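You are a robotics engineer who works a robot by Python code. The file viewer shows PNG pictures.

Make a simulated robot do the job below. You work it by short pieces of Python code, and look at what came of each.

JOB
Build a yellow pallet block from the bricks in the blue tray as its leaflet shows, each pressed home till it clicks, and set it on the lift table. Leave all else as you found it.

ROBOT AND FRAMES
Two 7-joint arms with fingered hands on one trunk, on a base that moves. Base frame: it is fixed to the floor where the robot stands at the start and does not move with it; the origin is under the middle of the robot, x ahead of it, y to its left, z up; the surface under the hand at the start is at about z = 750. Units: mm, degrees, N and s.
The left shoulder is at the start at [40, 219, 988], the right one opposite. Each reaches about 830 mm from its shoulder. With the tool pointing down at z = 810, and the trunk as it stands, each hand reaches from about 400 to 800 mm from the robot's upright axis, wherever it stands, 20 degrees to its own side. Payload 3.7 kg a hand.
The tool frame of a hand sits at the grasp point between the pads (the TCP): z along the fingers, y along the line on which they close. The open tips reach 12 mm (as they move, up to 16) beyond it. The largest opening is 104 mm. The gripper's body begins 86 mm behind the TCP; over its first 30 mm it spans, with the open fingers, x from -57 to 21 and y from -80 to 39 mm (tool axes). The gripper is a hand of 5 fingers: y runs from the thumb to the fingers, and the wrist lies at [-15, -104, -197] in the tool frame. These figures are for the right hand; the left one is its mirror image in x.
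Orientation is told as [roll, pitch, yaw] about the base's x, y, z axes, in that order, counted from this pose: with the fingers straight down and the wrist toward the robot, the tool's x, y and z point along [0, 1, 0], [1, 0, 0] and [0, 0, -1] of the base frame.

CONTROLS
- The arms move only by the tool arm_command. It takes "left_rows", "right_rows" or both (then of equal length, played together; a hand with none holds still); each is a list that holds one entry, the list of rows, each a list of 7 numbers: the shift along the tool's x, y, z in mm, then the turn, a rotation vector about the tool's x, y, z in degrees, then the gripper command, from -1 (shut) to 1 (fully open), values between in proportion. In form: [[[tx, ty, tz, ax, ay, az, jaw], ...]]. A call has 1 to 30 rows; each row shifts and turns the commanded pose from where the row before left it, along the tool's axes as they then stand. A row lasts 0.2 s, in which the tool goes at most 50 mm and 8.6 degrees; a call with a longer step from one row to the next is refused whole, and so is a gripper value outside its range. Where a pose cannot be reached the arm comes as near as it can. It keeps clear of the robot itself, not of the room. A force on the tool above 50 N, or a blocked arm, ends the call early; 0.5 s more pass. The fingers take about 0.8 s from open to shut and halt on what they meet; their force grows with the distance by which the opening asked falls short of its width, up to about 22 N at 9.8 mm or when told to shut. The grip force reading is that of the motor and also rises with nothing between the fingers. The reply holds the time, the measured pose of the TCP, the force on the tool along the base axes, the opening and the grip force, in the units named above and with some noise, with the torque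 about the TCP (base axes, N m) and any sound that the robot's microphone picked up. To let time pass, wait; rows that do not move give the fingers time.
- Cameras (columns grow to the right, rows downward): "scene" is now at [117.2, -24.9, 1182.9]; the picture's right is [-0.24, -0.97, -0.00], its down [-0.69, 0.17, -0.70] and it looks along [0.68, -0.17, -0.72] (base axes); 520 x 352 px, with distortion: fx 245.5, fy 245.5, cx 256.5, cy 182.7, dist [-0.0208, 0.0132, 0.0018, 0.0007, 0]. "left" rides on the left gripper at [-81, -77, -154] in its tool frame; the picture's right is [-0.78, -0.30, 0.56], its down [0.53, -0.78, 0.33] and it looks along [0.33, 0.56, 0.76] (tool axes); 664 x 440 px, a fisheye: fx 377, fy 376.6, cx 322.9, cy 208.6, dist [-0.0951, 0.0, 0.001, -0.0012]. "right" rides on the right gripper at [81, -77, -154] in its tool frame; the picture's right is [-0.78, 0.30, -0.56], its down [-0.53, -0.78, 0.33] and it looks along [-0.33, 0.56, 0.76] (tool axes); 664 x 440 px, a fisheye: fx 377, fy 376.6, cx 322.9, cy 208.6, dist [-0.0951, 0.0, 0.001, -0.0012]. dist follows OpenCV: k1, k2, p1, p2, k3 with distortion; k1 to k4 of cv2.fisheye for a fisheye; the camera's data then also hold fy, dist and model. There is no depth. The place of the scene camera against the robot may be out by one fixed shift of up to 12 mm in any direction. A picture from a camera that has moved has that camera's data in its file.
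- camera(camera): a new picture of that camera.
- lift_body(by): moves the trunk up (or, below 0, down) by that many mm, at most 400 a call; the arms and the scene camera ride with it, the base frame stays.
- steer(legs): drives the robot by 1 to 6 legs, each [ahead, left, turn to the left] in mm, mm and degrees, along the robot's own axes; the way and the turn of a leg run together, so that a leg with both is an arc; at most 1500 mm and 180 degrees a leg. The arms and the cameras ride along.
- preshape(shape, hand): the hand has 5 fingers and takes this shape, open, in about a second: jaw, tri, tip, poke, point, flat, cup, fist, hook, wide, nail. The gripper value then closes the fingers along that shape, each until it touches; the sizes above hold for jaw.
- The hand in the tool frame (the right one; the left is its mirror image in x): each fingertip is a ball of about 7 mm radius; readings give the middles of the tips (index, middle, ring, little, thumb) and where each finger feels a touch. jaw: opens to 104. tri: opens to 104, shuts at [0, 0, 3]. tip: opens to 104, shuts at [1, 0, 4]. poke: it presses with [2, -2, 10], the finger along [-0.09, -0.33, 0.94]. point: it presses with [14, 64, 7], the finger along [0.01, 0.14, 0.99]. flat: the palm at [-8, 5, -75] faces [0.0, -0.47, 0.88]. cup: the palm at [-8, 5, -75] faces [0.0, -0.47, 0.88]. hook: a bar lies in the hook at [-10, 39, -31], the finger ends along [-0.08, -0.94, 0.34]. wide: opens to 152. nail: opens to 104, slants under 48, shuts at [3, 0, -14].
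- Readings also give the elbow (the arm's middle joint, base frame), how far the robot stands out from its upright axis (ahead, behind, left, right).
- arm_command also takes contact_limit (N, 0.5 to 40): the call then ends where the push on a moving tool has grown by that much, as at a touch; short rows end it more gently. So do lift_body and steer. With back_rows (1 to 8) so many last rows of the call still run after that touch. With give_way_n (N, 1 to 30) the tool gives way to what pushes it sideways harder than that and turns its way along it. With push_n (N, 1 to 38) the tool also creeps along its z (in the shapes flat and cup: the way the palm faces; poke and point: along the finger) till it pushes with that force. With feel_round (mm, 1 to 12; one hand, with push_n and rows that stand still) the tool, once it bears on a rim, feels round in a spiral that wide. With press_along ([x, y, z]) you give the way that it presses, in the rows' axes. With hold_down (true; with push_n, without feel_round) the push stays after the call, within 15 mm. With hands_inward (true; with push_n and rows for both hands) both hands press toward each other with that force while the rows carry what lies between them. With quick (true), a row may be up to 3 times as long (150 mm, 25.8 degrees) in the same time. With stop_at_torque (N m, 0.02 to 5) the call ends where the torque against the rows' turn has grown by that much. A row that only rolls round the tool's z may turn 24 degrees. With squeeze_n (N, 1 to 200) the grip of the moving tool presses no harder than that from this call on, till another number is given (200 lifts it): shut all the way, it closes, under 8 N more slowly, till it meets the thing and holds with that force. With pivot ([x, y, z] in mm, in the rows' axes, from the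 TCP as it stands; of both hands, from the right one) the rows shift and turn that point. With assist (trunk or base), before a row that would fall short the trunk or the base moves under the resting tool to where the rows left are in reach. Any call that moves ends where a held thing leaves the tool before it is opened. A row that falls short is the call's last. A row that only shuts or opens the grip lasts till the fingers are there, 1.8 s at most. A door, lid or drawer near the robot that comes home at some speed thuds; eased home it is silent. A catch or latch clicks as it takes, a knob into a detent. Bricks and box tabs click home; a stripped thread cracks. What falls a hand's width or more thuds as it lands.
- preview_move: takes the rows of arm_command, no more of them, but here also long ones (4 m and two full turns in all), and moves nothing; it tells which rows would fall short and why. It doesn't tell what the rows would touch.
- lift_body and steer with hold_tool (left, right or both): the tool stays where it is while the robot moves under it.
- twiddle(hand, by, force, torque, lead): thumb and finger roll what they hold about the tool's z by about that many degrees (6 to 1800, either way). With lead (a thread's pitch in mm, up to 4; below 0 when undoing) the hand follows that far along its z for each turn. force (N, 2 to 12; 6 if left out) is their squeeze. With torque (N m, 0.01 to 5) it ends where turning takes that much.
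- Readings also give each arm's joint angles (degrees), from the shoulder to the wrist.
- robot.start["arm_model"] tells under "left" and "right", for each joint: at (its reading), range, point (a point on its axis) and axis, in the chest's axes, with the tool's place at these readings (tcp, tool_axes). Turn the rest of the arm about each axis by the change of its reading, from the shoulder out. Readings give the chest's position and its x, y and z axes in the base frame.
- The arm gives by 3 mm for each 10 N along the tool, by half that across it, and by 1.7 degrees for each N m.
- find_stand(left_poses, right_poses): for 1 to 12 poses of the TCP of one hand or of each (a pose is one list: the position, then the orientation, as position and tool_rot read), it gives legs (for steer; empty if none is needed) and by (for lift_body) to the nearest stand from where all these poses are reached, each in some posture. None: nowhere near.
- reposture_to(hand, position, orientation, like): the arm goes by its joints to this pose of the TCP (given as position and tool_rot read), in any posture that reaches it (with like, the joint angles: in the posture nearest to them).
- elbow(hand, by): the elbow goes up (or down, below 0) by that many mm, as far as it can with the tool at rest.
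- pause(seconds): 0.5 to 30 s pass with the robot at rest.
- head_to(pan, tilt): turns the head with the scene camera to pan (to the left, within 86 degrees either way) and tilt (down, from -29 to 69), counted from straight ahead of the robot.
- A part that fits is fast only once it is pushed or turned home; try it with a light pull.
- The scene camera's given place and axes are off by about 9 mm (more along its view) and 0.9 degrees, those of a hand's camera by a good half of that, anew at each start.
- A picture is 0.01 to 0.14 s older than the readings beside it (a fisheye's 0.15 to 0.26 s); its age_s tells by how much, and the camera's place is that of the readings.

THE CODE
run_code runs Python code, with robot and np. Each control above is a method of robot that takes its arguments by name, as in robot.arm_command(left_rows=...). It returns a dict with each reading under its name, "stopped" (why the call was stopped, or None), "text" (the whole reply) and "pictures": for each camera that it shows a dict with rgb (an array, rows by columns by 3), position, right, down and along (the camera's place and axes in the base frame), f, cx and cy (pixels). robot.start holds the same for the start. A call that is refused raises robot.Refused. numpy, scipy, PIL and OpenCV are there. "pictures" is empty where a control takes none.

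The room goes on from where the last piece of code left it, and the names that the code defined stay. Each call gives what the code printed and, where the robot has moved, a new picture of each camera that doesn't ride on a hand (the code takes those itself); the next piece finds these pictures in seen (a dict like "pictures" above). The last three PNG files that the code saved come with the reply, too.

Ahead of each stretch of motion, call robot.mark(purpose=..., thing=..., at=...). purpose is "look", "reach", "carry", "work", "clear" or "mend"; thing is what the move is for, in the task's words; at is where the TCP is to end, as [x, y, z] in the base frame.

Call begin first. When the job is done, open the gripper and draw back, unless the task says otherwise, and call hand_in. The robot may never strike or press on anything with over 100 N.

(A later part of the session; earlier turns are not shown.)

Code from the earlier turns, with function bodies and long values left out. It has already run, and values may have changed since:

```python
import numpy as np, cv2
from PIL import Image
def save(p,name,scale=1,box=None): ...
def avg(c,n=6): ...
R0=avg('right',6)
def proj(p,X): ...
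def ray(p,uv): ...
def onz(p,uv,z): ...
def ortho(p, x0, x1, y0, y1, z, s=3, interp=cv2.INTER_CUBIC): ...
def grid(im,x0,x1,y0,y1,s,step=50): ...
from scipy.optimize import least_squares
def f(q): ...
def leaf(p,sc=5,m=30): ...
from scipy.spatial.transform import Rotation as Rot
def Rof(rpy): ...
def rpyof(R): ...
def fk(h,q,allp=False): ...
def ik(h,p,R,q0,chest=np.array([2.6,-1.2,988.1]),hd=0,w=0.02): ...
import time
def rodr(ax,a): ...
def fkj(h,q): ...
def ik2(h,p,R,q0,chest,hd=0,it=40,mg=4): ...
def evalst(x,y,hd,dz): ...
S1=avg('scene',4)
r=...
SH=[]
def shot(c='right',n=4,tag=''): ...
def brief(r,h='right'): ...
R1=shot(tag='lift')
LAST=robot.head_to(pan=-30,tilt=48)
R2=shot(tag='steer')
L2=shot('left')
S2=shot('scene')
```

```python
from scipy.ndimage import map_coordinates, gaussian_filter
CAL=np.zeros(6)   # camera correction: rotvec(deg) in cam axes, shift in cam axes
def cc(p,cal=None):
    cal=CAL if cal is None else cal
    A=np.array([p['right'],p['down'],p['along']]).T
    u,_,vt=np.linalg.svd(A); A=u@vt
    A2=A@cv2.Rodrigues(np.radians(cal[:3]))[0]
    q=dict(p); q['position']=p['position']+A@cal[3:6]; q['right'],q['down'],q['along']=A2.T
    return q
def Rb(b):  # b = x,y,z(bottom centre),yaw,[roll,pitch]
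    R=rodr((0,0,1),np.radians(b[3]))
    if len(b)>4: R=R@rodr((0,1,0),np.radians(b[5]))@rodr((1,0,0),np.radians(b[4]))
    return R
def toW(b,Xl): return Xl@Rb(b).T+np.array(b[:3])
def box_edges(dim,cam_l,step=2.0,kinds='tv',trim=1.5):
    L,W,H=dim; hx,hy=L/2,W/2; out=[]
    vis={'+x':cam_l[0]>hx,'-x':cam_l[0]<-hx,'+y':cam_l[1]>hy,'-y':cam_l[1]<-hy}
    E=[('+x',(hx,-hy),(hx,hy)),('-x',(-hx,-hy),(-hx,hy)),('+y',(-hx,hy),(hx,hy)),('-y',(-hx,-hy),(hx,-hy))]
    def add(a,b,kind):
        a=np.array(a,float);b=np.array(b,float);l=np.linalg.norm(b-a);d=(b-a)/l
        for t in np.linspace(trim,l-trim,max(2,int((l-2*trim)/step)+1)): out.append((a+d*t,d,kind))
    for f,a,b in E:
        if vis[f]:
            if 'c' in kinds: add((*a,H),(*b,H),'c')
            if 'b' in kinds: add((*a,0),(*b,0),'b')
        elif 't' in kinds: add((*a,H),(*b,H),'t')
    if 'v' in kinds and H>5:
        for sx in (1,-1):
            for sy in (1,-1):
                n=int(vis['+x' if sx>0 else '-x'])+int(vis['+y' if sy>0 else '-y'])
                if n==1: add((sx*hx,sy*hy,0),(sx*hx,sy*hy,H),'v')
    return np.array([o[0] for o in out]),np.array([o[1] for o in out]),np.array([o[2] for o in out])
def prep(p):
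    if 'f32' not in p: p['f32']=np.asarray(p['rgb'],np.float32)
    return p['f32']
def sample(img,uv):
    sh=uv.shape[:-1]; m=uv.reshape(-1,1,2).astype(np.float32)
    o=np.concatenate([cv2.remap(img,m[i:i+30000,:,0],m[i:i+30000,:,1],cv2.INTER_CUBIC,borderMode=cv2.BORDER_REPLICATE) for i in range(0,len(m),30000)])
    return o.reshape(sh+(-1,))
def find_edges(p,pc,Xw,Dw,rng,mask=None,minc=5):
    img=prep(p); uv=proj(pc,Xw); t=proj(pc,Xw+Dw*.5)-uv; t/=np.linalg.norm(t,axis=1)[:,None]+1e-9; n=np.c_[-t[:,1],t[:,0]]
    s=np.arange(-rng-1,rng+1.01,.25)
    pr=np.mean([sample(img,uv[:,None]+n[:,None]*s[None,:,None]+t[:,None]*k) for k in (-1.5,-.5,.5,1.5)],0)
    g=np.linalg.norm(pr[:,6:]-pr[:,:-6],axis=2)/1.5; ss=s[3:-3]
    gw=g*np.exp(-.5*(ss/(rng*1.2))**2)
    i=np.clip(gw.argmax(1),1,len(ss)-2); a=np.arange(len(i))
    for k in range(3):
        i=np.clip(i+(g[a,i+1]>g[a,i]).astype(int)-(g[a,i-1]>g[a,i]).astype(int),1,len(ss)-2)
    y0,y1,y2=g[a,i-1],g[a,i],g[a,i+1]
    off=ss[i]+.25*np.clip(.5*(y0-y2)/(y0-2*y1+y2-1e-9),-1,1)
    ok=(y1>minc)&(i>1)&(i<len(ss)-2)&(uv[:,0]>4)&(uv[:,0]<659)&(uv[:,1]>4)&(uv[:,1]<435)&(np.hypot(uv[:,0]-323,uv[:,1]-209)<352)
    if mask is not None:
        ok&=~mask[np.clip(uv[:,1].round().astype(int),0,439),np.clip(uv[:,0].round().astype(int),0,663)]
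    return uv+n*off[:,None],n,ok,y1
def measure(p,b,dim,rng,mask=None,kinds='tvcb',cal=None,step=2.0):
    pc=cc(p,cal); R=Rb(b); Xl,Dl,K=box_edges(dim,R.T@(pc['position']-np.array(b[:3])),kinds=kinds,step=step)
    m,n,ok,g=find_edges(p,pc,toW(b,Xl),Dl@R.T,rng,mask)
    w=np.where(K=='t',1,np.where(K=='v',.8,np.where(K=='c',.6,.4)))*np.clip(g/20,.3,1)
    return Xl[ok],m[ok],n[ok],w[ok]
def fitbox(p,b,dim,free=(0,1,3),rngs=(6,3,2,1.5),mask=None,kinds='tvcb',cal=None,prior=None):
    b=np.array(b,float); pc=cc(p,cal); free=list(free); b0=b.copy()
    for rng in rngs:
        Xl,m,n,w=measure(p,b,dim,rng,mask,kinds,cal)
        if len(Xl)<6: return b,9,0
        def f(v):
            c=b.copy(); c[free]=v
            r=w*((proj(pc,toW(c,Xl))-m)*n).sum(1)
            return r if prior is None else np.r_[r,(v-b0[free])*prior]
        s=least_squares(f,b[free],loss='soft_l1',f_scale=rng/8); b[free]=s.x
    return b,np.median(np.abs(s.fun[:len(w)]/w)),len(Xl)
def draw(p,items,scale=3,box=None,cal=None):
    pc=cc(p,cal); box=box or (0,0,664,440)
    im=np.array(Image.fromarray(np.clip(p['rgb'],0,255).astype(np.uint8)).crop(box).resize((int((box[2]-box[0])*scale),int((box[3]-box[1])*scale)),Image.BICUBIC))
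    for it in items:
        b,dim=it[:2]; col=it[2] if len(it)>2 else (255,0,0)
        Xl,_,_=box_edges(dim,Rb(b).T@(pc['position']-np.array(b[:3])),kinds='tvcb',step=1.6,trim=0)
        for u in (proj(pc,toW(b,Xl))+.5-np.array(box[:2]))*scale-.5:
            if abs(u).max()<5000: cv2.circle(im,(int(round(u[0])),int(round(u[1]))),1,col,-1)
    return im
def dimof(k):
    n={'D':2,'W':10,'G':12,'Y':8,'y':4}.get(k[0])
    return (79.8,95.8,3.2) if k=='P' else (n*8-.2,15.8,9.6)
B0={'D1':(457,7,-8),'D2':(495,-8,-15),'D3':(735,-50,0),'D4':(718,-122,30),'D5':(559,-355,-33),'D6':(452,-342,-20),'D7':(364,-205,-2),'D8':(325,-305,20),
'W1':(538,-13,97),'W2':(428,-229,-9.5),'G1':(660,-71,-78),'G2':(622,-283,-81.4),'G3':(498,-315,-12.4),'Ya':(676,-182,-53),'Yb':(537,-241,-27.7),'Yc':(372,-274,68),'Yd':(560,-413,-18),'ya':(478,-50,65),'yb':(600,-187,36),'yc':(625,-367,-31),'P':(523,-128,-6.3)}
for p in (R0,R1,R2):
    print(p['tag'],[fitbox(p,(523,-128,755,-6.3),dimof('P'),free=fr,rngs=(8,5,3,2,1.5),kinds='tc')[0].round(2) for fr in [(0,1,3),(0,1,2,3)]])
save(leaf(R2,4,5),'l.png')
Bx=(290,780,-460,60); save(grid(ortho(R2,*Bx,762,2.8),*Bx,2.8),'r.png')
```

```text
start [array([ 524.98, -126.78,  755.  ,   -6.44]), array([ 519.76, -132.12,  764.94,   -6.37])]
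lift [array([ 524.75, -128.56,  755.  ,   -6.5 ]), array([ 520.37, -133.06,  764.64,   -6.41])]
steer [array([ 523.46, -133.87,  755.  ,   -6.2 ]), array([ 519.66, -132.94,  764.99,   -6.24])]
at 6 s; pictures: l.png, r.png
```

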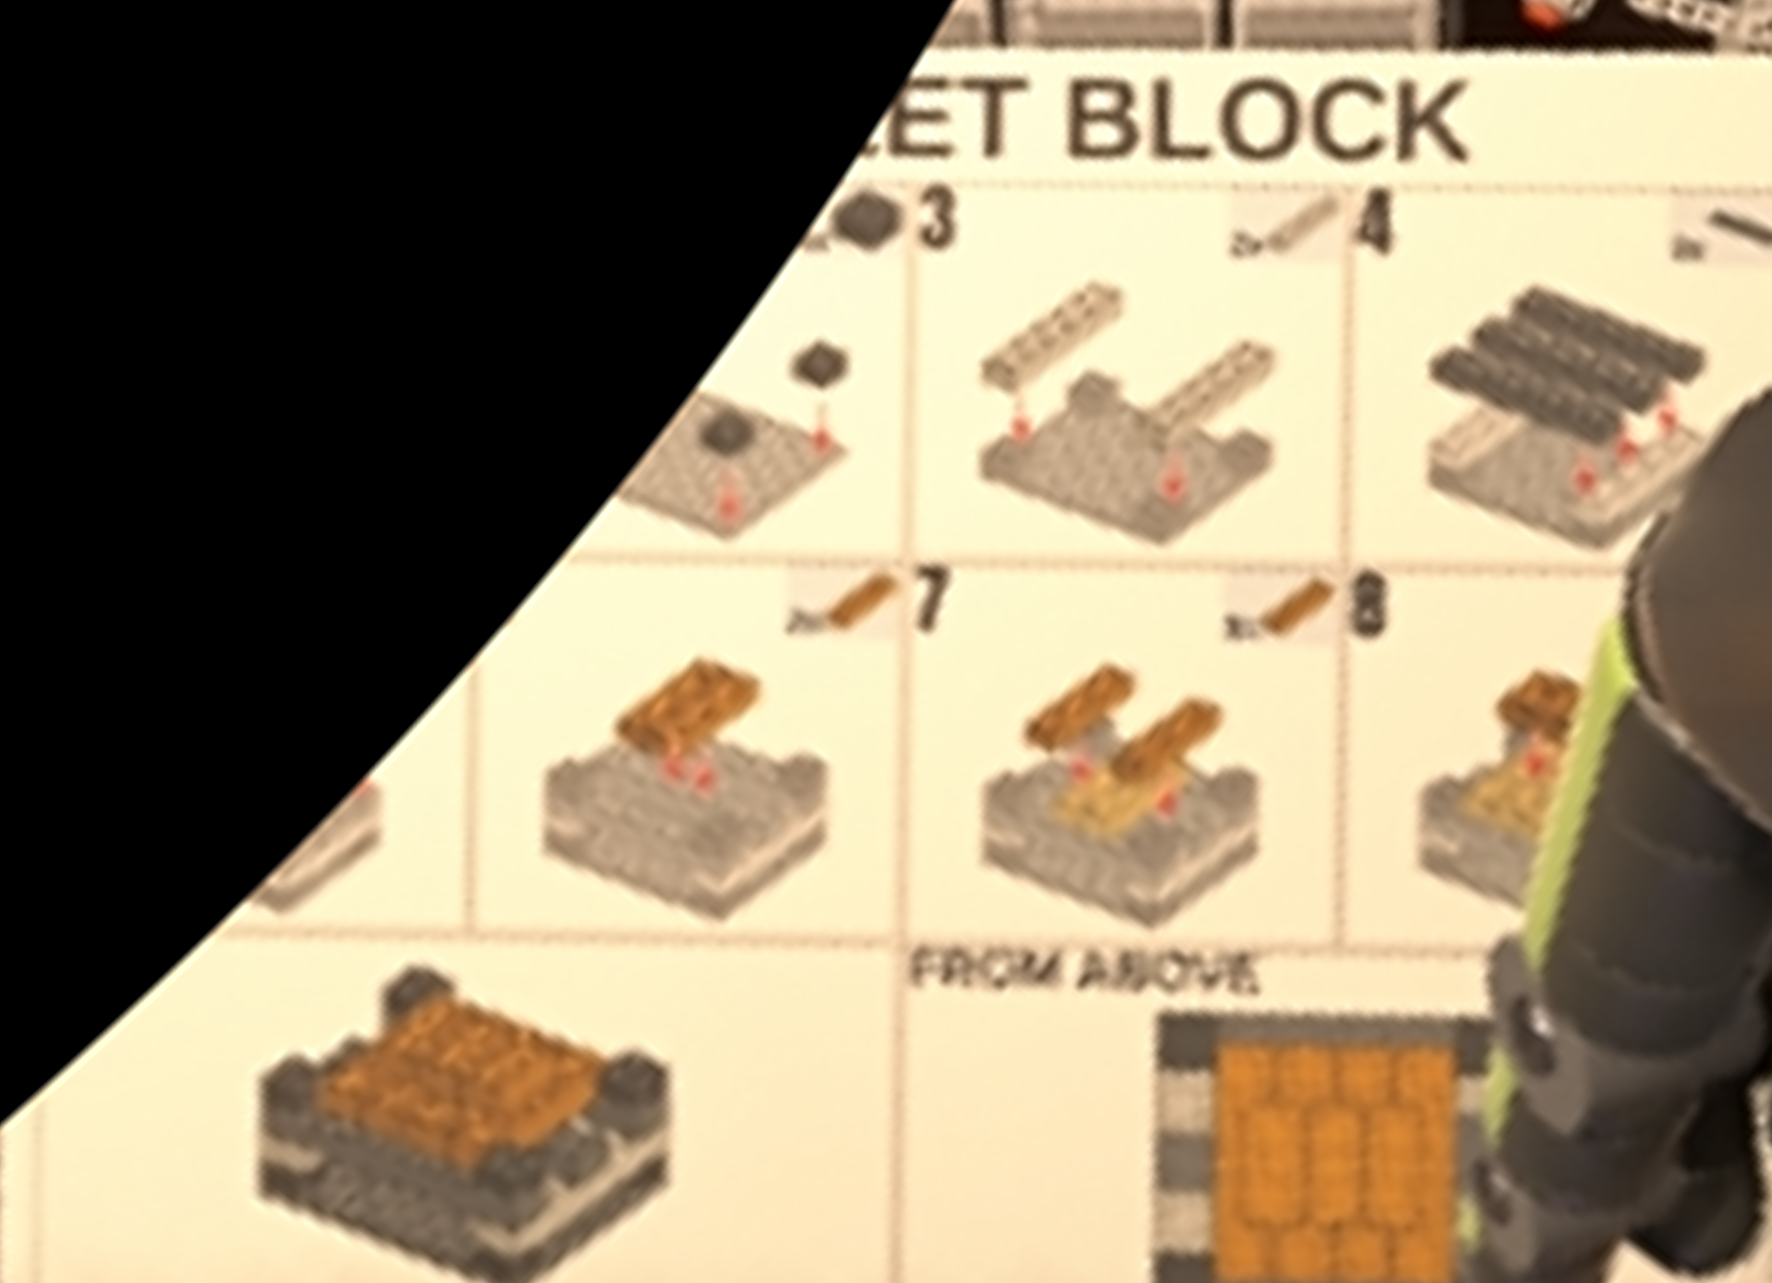

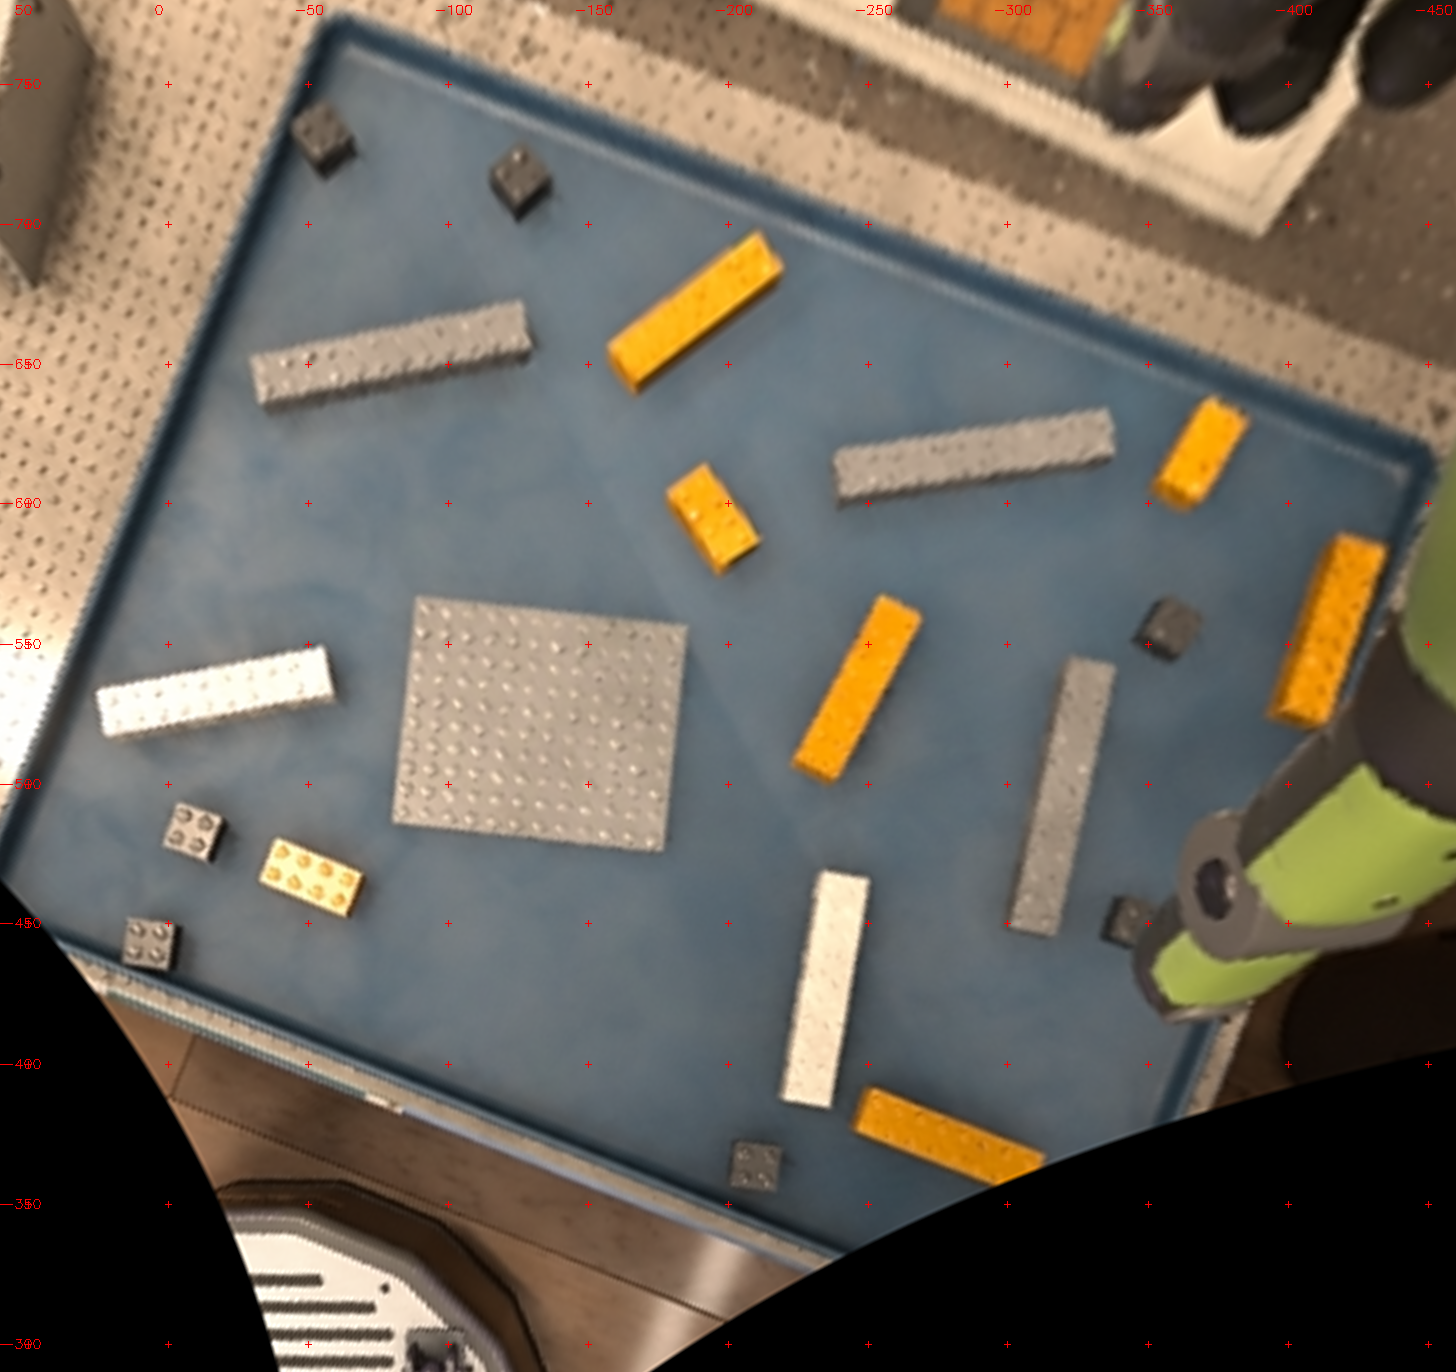

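```python
ZF=765.
BR={}
from2={'D1':(443,7,-3),'D2':(483,-9,-17),'D3':(733,-54,35),'D4':(717,-126,42)}
for k,(x,y,a) in B0.items():
    src,z=R0,758
    if k in from2: (x,y,a),src,z=from2[k],R2,762
    if k=='W1': (x,y,a),src,z=(533,-16,100),R2,762
    if k=='ya': (x,y,a),src,z=(466,-51,67),R2,762
    X=onz(src,proj(src,np.array([x,y,z])),ZF+dimof(k)[2])
    if k=='D8': X=onz(R0,np.array([109.5,412.5]),ZF+9.6); a=40
    BR[k]=fitbox(src,(X[0],X[1],ZF,a),dimof(k),rngs=(5,3,2,1.5,1.5),kinds='tvc')[0]
def handmask(p):
    m=np.zeros((440,664),np.uint8)
    poly=np.array([[335,185],[380,150],[470,130],[664,270],[664,440],[270,425],[270,385],[350,335],[400,265],[430,245],[360,222]])
    cv2.fillPoly(m,[poly],1); return m>0
HM0=handmask(R0)
for p in SH: p['mask']=HM0
def bundle(shots,keys,iters=(2.5,1.5),fixcal=False,verbose=True):
    global CAL,ZF
    for rng in iters:
        obs=[]
        for i,p in enumerate(shots):
            for k in keys:
                if k not in p.get('keys',keys): continue
                cal=CAL+p.get('dc',0)
                Xl,m,n,w=measure(p,BR[k],dimof(k),rng,p.get('mask'),'tvc' if k!='P' else 'tc',cal,step=3)
                if len(Xl)>=8: obs.append((i,keys.index(k),Xl,m,n,w))
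        nk=len(keys); ns=len(shots)
        v0=np.r_[CAL,ZF,np.array([BR[k][[0,1,3]] for k in keys]).ravel(),np.array([p.get('dc',np.zeros(6)) for p in shots]).ravel()]
        def f(v):
            cal=v[:6]; bs=v[7:7+3*nk].reshape(-1,3); dc=v[7+3*nk:].reshape(-1,6)
            pcs=[cc(p,cal+dc[i]) for i,p in enumerate(shots)]
            rs=[w*((proj(pcs[i],toW((bs[j,0],bs[j,1],v[6],bs[j,2]),Xl))-m)*n).sum(1) for i,j,Xl,m,n,w in obs]
            r=np.concatenate(rs); r=np.sign(r)*np.sqrt(2*.04*(np.sqrt(1+r*r/.04)-1))/.4
            return np.r_[r,cal[:3]/.6,cal[3:]/4,(dc[:,:3]/.06).ravel(),(dc[:,3:]/.25).ravel()]
        s=least_squares(f,v0,max_nfev=12,x_scale='jac'); v=s.x
        CAL=v[:6].copy(); ZF=v[6]
        for j,k in enumerate(keys): BR[k]=np.array([v[7+3*j],v[8+3*j],ZF,v[9+3*j]])
        for i,p in enumerate(shots): p['dc']=v[7+3*nk+6*i:13+3*nk+6*i].copy()
    sd=np.sqrt(np.diag(np.linalg.inv(s.jac.T@s.jac)))
    if verbose:
        print('CAL',CAL.round(2),'ZF',round(ZF,2),'sd',sd[:7].round(2),'rms',np.sqrt(np.mean(s.fun**2)).round(2))
        for p in shots: print(p['tag'],p['dc'].round(2))
t=time.time(); bundle(SH,list(BR)); print(time.time()-t)
for k in BR: print(k,BR[k].round(1))
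save(draw(R0,[(BR[k],dimof(k)) for k in BR],4,(0,0,340,440),CAL+R0['dc']),'r.png')
save(draw(R2,[(BR[k],dimof(k)) for k in BR],4,(0,60,400,440),CAL+R2['dc']),'l.png')
```

```text
CAL [ 0.06 -0.21 -0.05 -0.22  0.1   0.09] ZF 765.29 sd [0.12 0.1  0.16 4.   4.   4.   4.01] rms 0.44
start [0.01 0.02 0.01 0.18 0.2  0.38]
lift [ 0.04 -0.03 -0.05 -0.12 -0.05 -0.26]
steer [-0.05  0.01  0.05 -0.06 -0.16 -0.12]
15.935081243515015
D1 [441.    3.6 765.3  -9.3]
D2 [479.8 -11.6 765.3 -19.9]
D3 [722.  -56.1 765.3  34.4]
D4 [ 706.7 -124.7  765.3   38.6]
D5 [ 551.1 -350.6  765.3  -30.9]
D6 [ 446.2 -337.2  765.3  -22.5]
D7 [ 364.2 -206.6  765.3   -7.5]
D8 [ 322.8 -300.1  765.3   26.4]
W1 [528.1 -19.2 765.3 100.7]
W2 [ 425.4 -230.7  765.3   -9.7]
G1 [645.3 -79.9 765.3 -78.4]
G2 [ 610.4 -281.8  765.3  -81.3]
G3 [ 492.1 -312.3  765.3  -12.5]
Ya [ 660.7 -185.6  765.3  -52.4]
Yb [ 529.8 -241.8  765.3  -27.7]
Yc [ 372.5 -273.5  765.3   68.9]
Yd [ 549.7 -405.5  765.3  -18.9]
ya [464.1 -52.5 765.3  67.2]
yb [ 588.8 -191.6  765.3   35.6]
yc [ 611.5 -360.7  765.3  -30.2]
P [ 518.7 -131.4  765.3   -6.2]
at 6 s; pictures: r.png, l.png
```

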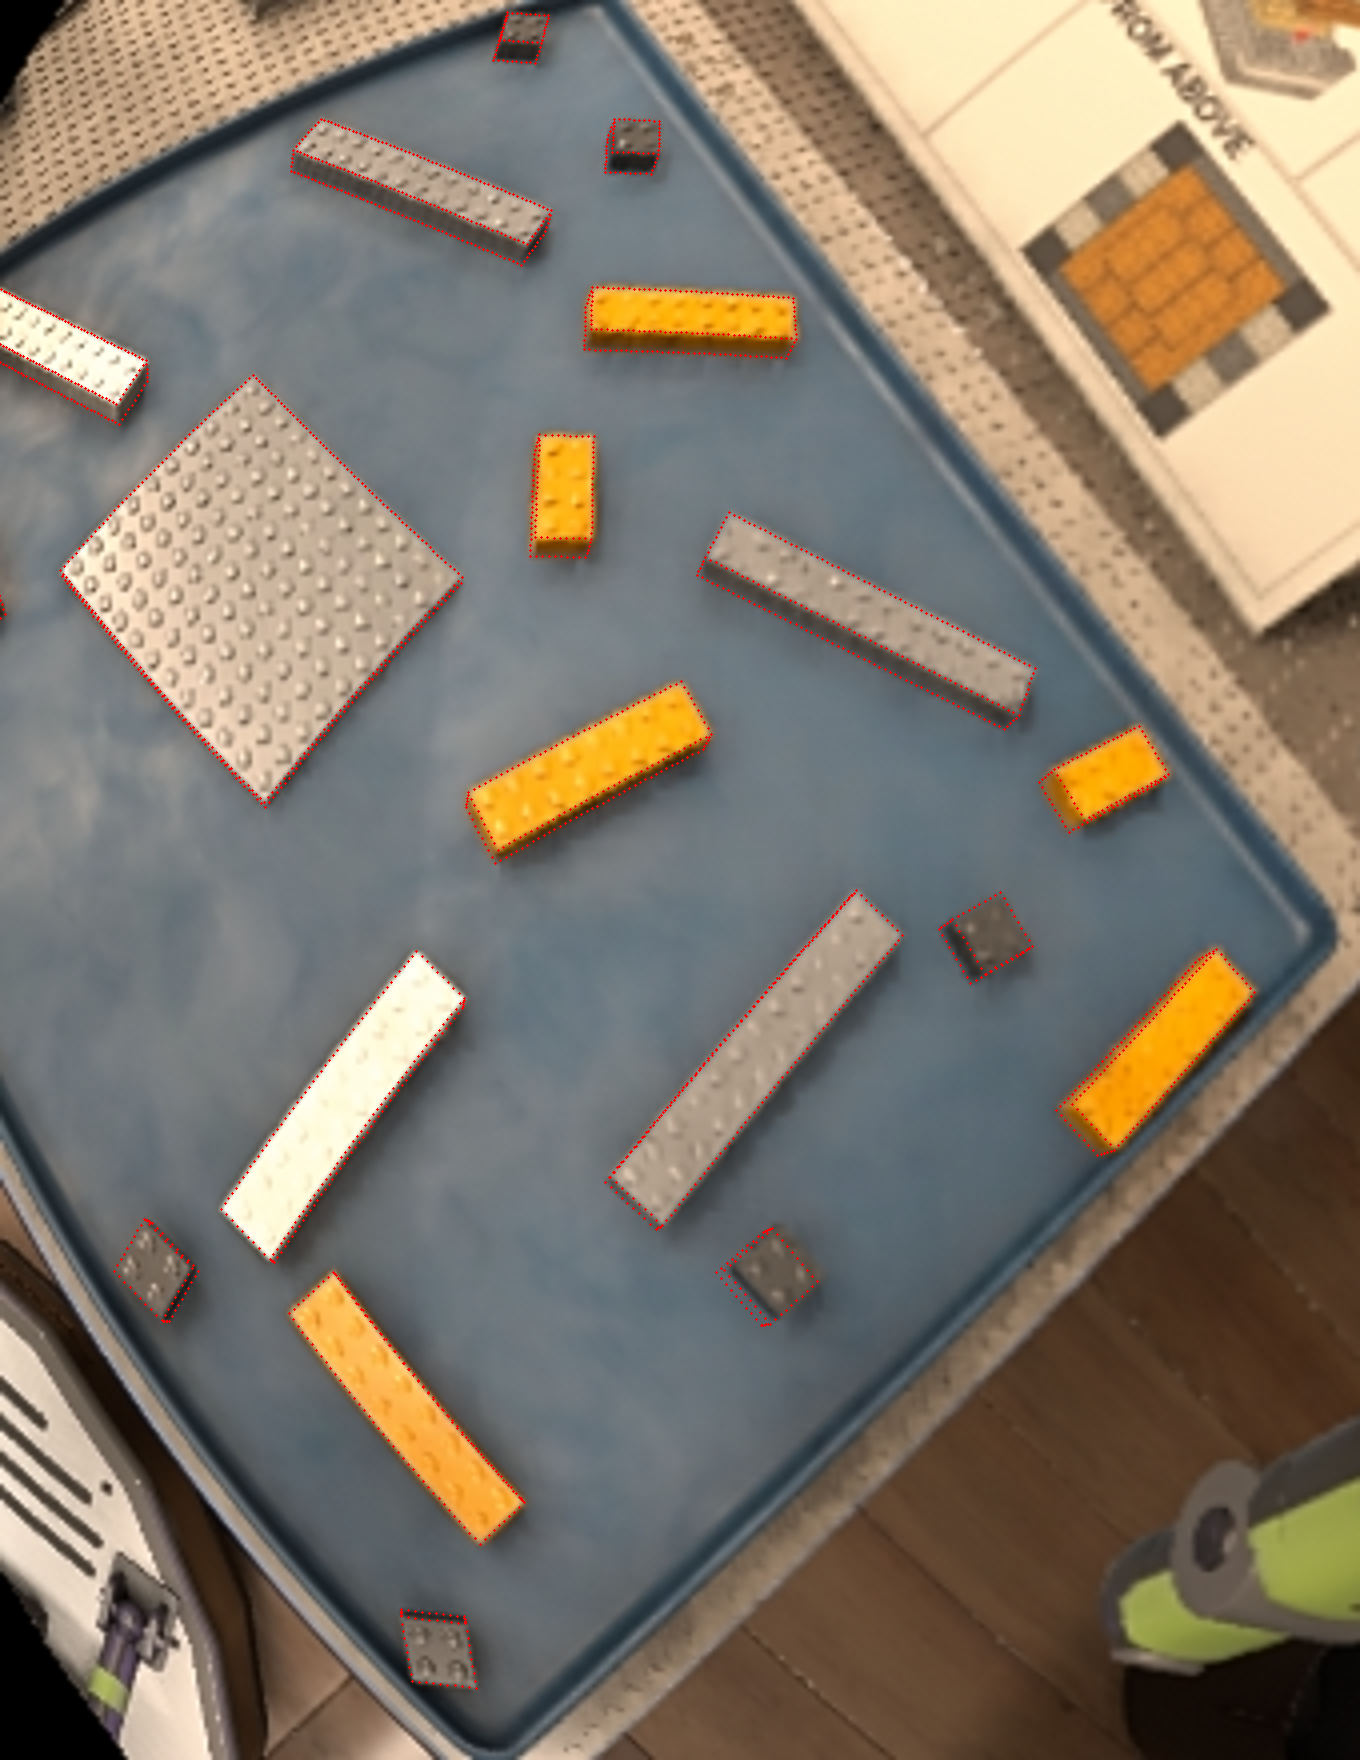

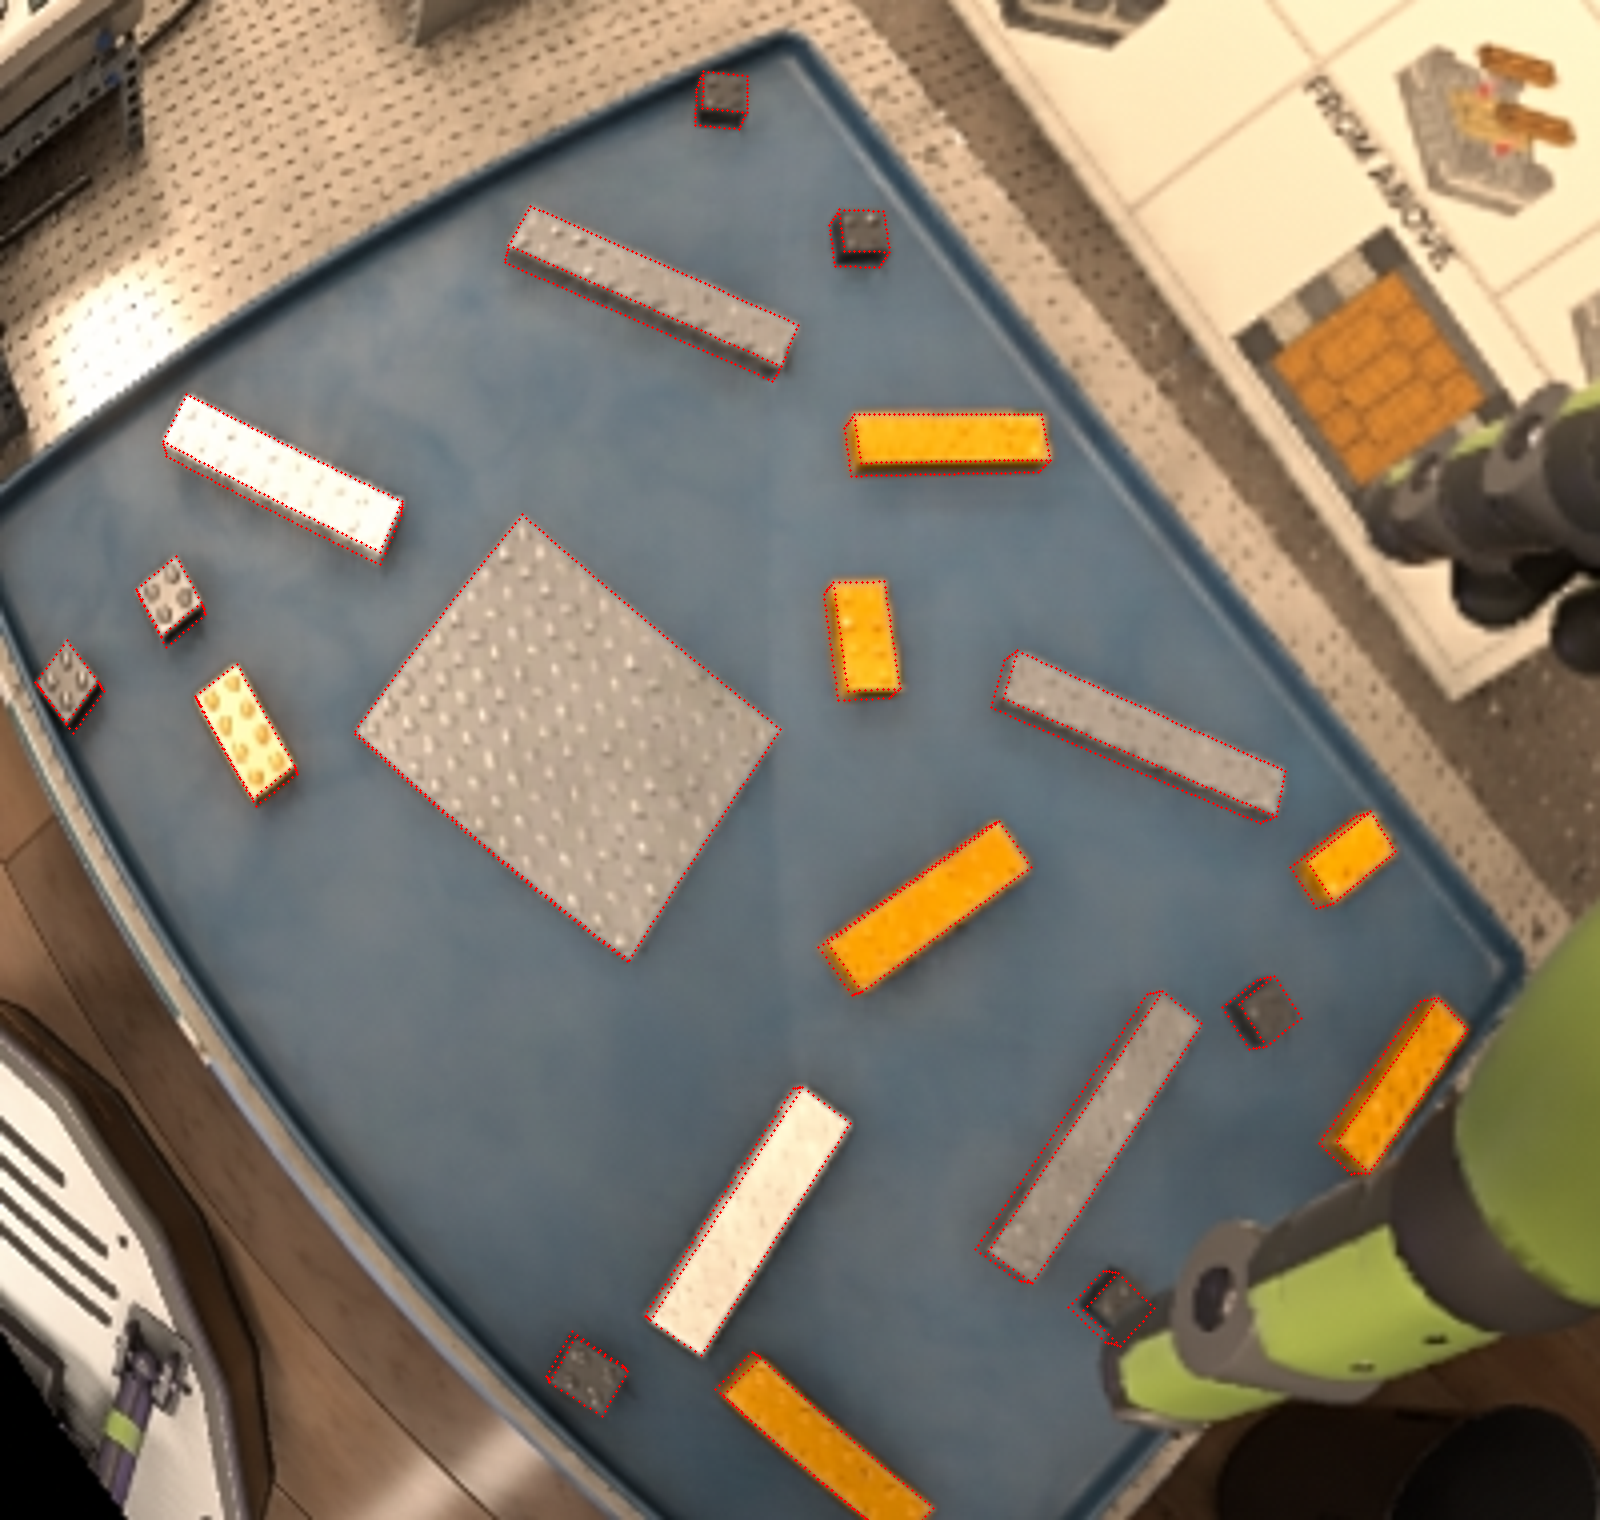

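```python
H='right'
def pose(h=None,r=None):
    h=h or H; r=r or LAST
    return np.array(r[h+'_position'],float),Rof(r[h+'_tool_rot'])
def jw(w): return float(np.clip(w/52.-1,-1,1))
JAW={'right':1.0,'left':1.0}
def rows_from(p0,Rr,ps,Rs,js):
    rows=[]; p=p0; R=Rr
    for q,Q,j in zip(ps,Rs,js):
        rows.append([*(R.T@(q-p)),*np.degrees(Rot.from_matrix(R.T@Q).as_rotvec()),float(j)]); p,R=q,Q
    return [[round(float(x),3) for x in r] for r in rows]
def plan(wps,R1=None,jaw=None,h=None,vmax=42,wmax=7.5,rad=25,turn=(0,1),jspan=(0,.7),nmin=2):
    h=h or H; p0,Rr=pose(h); R1=Rr if R1 is None else R1
    pts=[p0]+[np.array(w,float) for w in wps]; path=[pts[0]]
    for i in range(1,len(pts)-1):
        a,b,c=pts[i-1],pts[i],pts[i+1]; la=np.linalg.norm(b-a); lc=np.linalg.norm(c-b)
        ra=min(rad,la*.6); rc=min(rad*1.5,lc*.45) if i==1 else min(rad,lc*.6)
        if i>1: ra=min(rad*1.5,la*.45)
        A=b+(a-b)/la*ra; C=b+(c-b)/lc*rc
        path+= [(1-t)**2*A+2*t*(1-t)*b+t*t*C for t in np.linspace(0,1,12)]
    path.append(pts[-1]); path=np.array(path)
    s=np.r_[0,np.cumsum(np.linalg.norm(np.diff(path,axis=0),axis=1)+1e-9)]
    rv=Rot.from_matrix(Rr.T@R1).as_rotvec(); ang=np.degrees(np.linalg.norm(rv))
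    j0=JAW[h]; j1=j0 if jaw is None else jaw
    for n in range(nmin,31):
        t=np.arange(1,n+1)/n; u=.35*t+.65*(3*t**2-2*t**3)
        ur=np.clip((t-turn[0])/(turn[1]-turn[0]),0,1); ur=.6*ur+.4*(3*ur**2-2*ur**3)
        if np.diff(np.r_[0,u]).max()*s[-1]<=vmax and np.diff(np.r_[0,ur]).max()*ang<=wmax: break
    ps=np.stack([np.interp(u*s[-1],s,path[:,k]) for k in range(3)],1)
    Rs=[Rr@Rot.from_rotvec(rv*x).as_matrix() for x in ur]
    js=j0+(j1-j0)*np.clip((t-jspan[0])/(jspan[1]-jspan[0]),0,1)
    return rows_from(p0,Rr,ps,Rs,js)
def run(rows,h=None,quiet=False,**kw):
    global LAST
    h=h or H
    LAST=robot.arm_command(**{h+'_rows':[rows]},**kw); JAW[h]=rows[-1][6]
    if not quiet: show(h)
    return LAST
def show(h=None):
    h=h or H; r=LAST
    known=('time_s','left_','right_','trunk travel','stands','chest','head pan','robot x')
    extra=[l for l in r['text'].split('\n') if not l.startswith(known)]
    ex2={k:v for k,v in r.items() if k.startswith(h+'_') and k[len(h)+1:] not in ('position','tool_rot','contact_force','ft_torque','gripper_width','gripper_force','shape','fingertips','joint angles','elbow')}
    print('t',r['time_s'],'p',r[h+'_position'],'rot',r[h+'_tool_rot'],'F',r[h+'_contact_force'],'T',r[h+'_ft_torque'],'w',r[h+'_gripper_width'],'g',r[h+'_gripper_force'],'idx',r[h+'_fingertips'][0],'th',r[h+'_fingertips'][4],'STOP:%s'%r['stopped'] if r['stopped'] else '',extra or '',ex2 or '')
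def prev(rows,h=None):
    t=robot.preview_move(**{(h or H)+'_rows':[rows]})['text']; print('preview:',t[:500]); return t
b=BR['D4']
robot.mark(purpose='reach',thing='dark grey 2x2 brick',at=[round(b[0]),round(b[1]),776])
LAST=robot.preshape(shape='tip',hand='right'); print(LAST['right_fingertips'])
rows=plan([(b[0]-10,b[1]-5,ZF+110),(b[0],b[1],ZF+55)],Rof([0,0,b[3]]),jw(34)); prev(rows); print(len(rows))
```

```text
[[0.0, 58.0, 1.6], [-8.1, -3.5, -42.7], [-25.2, -6.3, -52.2], [-36.0, -9.5, -55.2], [0.3, -59.4, 2.6]]
preview: every row is in reach
right fingertips at the last pose, as now bent (base frame): [[752.0, -87.0, 819.0], [709.0, -133.0, 865.0], [717.0, -147.0, 874.0], [722.0, -157.0, 878.0], [661.0, -160.0, 820.0]]
10
at 7 s; pictures: scene
```

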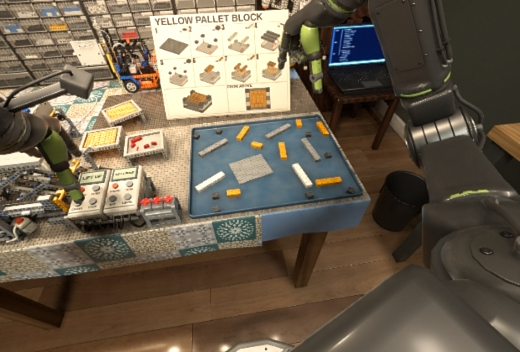

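```python
run(rows); p=shot(tag='hD4'); print(LAST['right_fingertips'],LAST['right_joint angles'])
save(draw(p,[(BR[k],dimof(k)) for k in BR],2.4),'r.png')
```

```text
t 12.6 p [706.8, -124.0, 822.0] rot [-0.2, 0.2, 38.5] F [0.2, 0.4, -1.3] T [-0.02, 0.0, 0.01] w 34.4 g 0.0 idx [0.2, 23.9, 3.4] th [0.3, -23.9, 2.7]  ["right joints allow a turn about the tool's z of: [110.0, -10.0]"] 
[[0.2, 23.9, 3.4], [-8.9, -3.9, -47.2], [-25.0, -6.6, -55.6], [-35.5, -7.8, -62.1], [0.3, -23.9, 2.7]] [71.5, 23.4, -34.5, 42.9, 62.4, -75.0, -34.8]
at 13 s; pictures: scene, r.png
```

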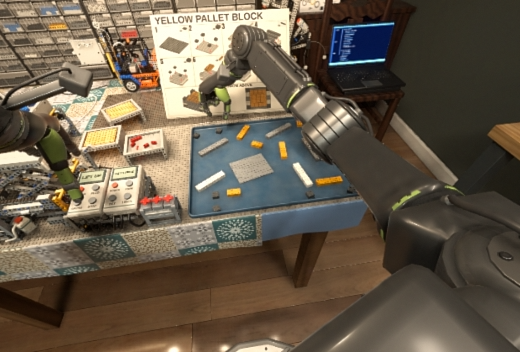

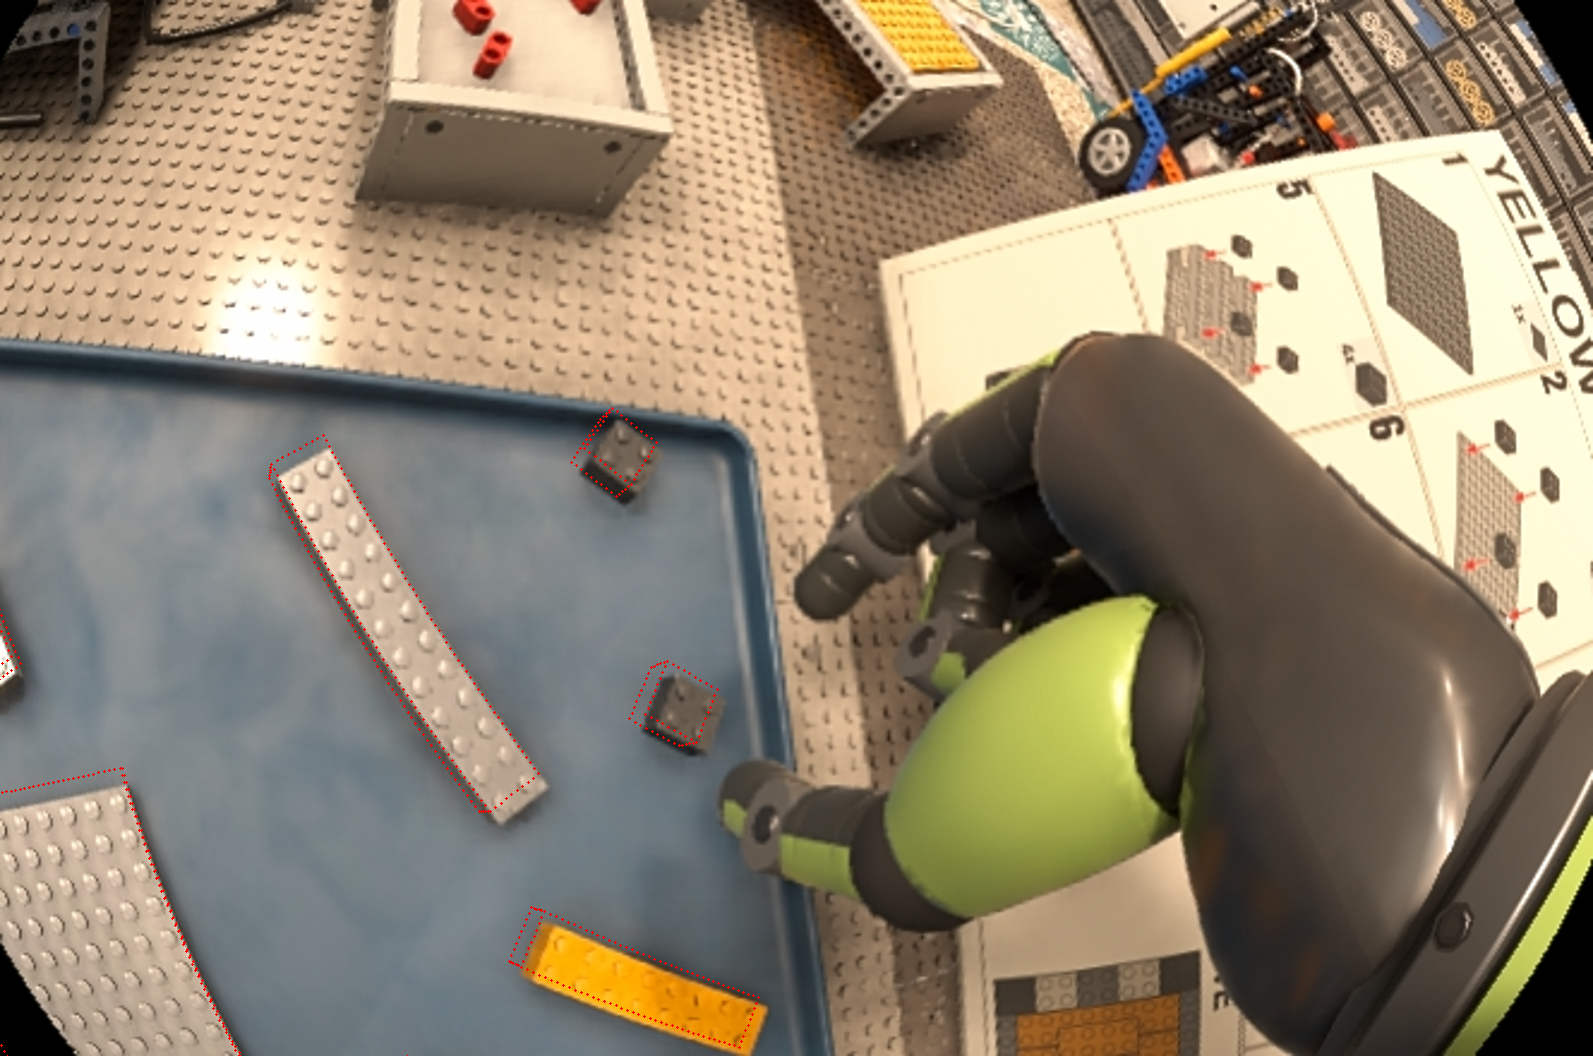

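```python
def fitcam(p,keys,rngs=(9,6,4,2),init=None):
    dc=np.zeros(6) if init is None else np.array(init,float)
    for rng in rngs:
        obs=[(k,)+measure(p,BR[k],dimof(k),rng,p.get('mask'),'tvb' if rng>3 else 'tvc',CAL+dc) for k in keys]
        def f(v):
            pc=cc(p,CAL+v); return np.r_[np.concatenate([w*((proj(pc,toW(BR[k],Xl))-m)*n).sum(1) for k,Xl,m,n,w in obs]),v[:3]*rng*3]
        dc=least_squares(f,dc,loss='soft_l1',f_scale=rng/6).x
    p['dc']=dc; return dc
def tipmask(w):
    m=np.zeros((440,664),np.uint8)
    cv2.fillPoly(m,[np.array([[325,240],[375,165],[450,130],[664,270],[664,440],[370,400],[292,355],[295,312],[370,300],[370,255],[345,265]])],1); return m>0
p['mask']=tipmask(34); p['keys']=['D3','D4','G1','Ya','P']
print(fitcam(p,p['keys'],init=[0,0,0,-2,-3,0]).round(2))
bundle(SH,list(BR),iters=(2,1.5))
for k in BR: print(k,BR[k].round(1),end='; ')
save(draw(p,[(BR[k],dimof(k)) for k in BR],3.4,(0,130,420,440),CAL+p['dc']),'r.png')
```

```text
[-0.02  0.08  0.09 -2.8  -3.05  0.91]
CAL [ 0.13 -0.11  0.11  3.12 -1.86  3.31] ZF 765.93 sd [0.11 0.09 0.14 2.28 1.76 3.13 4.01] rms 0.43
start [ 0.01  0.02 -0.    0.15  0.13  0.37]
lift [ 0.03 -0.03 -0.06 -0.14 -0.02 -0.31]
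steer [-0.03  0.01  0.03  0.12 -0.16 -0.2 ]
hD4 [-0.02 -0.    0.04 -0.12  0.04  0.16]
D1 [446.8   0.9 765.9  -9.5]; D2 [485.6 -14.3 765.9 -20.1]; D3 [728.1 -58.9 765.9  34.3]; D4 [ 712.9 -127.7  765.9   39.4]; D5 [ 556.2 -353.3  765.9  -31.1]; D6 [ 451.7 -339.8  765.9  -22.4]; D7 [ 369.8 -209.   765.9   -8. ]; D8 [ 328.2 -302.3  765.9   26.3]; W1 [533.9 -21.9 765.9 100.6]; W2 [ 430.8 -233.3  765.9   -9.7]; G1 [651.2 -82.7 765.9 -78.5]; G2 [ 615.8 -284.8  765.9  -81.4]; G3 [ 497.3 -314.9  765.9  -12.6]; Ya [ 666.4 -188.5  765.9  -52.3]; Yb [ 535.1 -244.6  765.9  -27.8]; Yc [ 377.9 -275.9  765.9   68.8]; Yd [ 554.8 -408.2  765.9  -19. ]; ya [469.7 -55.2 765.9  67.1]; yb [ 594.4 -194.4  765.9   35.5]; yc [ 616.7 -363.6  765.9  -30.3]; P [ 524.3 -134.2  765.9   -6.3];
at 13 s; pictures: r.png
```

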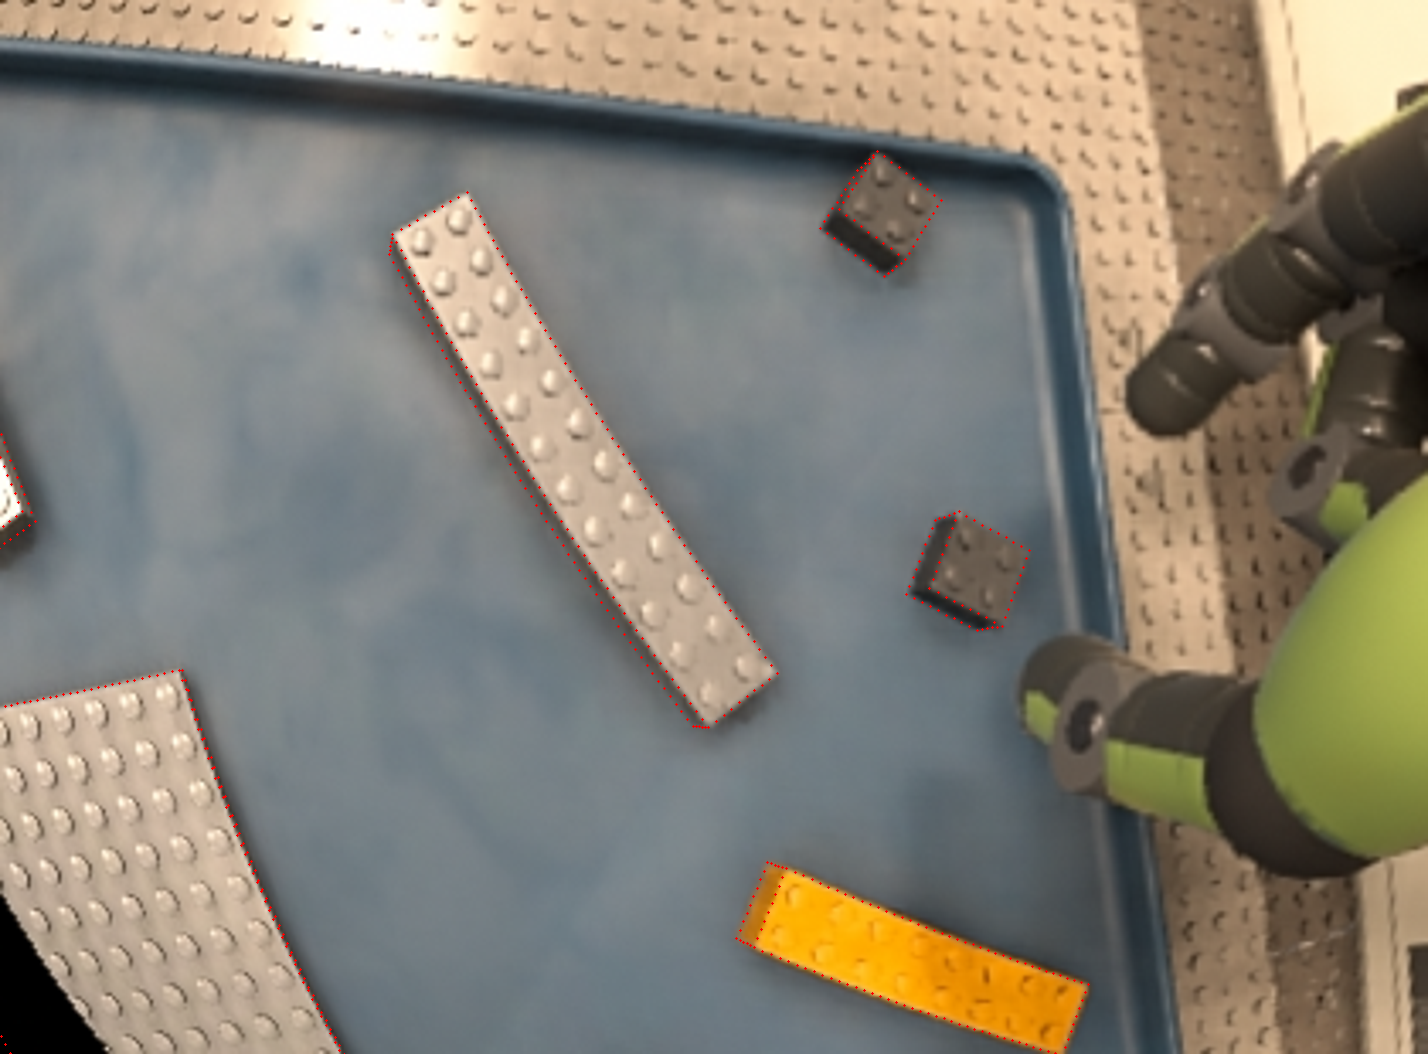

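```python
def balls(im,p,tips,scale,box,cal=None,r=7,col=(0,255,0)):
    pc=cc(p,cal); Rt=Rof(p['tr'])
    for t in tips:
        c=p['tp']+Rt@np.array(t); d=c-pc['position']; d/=np.linalg.norm(d); a=np.cross(d,[0,0,1]);a/=np.linalg.norm(a); b=np.cross(d,a)
        th=np.linspace(0,2*np.pi,40); U=proj(pc,c+r*(np.cos(th)[:,None]*a+np.sin(th)[:,None]*b))
        for u in (U+.5-np.array(box[:2]))*scale-.5: cv2.circle(im,(int(round(u[0])),int(round(u[1]))),1,col,-1)
    return im
bx=(270,190,420,380)
im=draw(p,[],7,bx); ft=LAST['right_fingertips']
save(balls(im,p,[ft[0],ft[4]],7,bx),'r.png')
print(cc(p)['position']-p['position'], Rof(p['tr']).T@(p['position']-p['tp']), Rof(p['tr']).T@(cc(p)['position']-p['tp']))
for q in SH: print(Rof(q['tr']).T@(q['position']-q['tp']))
```

```text
[ 4.86965214  0.64667757 -0.17454788] [  82.34272472  -78.23459202 -155.11622834] [  79.81796345  -74.02041267 -154.94757564]
[  81.96981347  -78.57005757 -154.52027612]
[  81.76800994  -77.73674092 -153.48710585]
[  80.53752099  -76.48079727 -154.59364593]
[  82.34272472  -78.23459202 -155.11622834]
at 13 s; pictures: r.png
```

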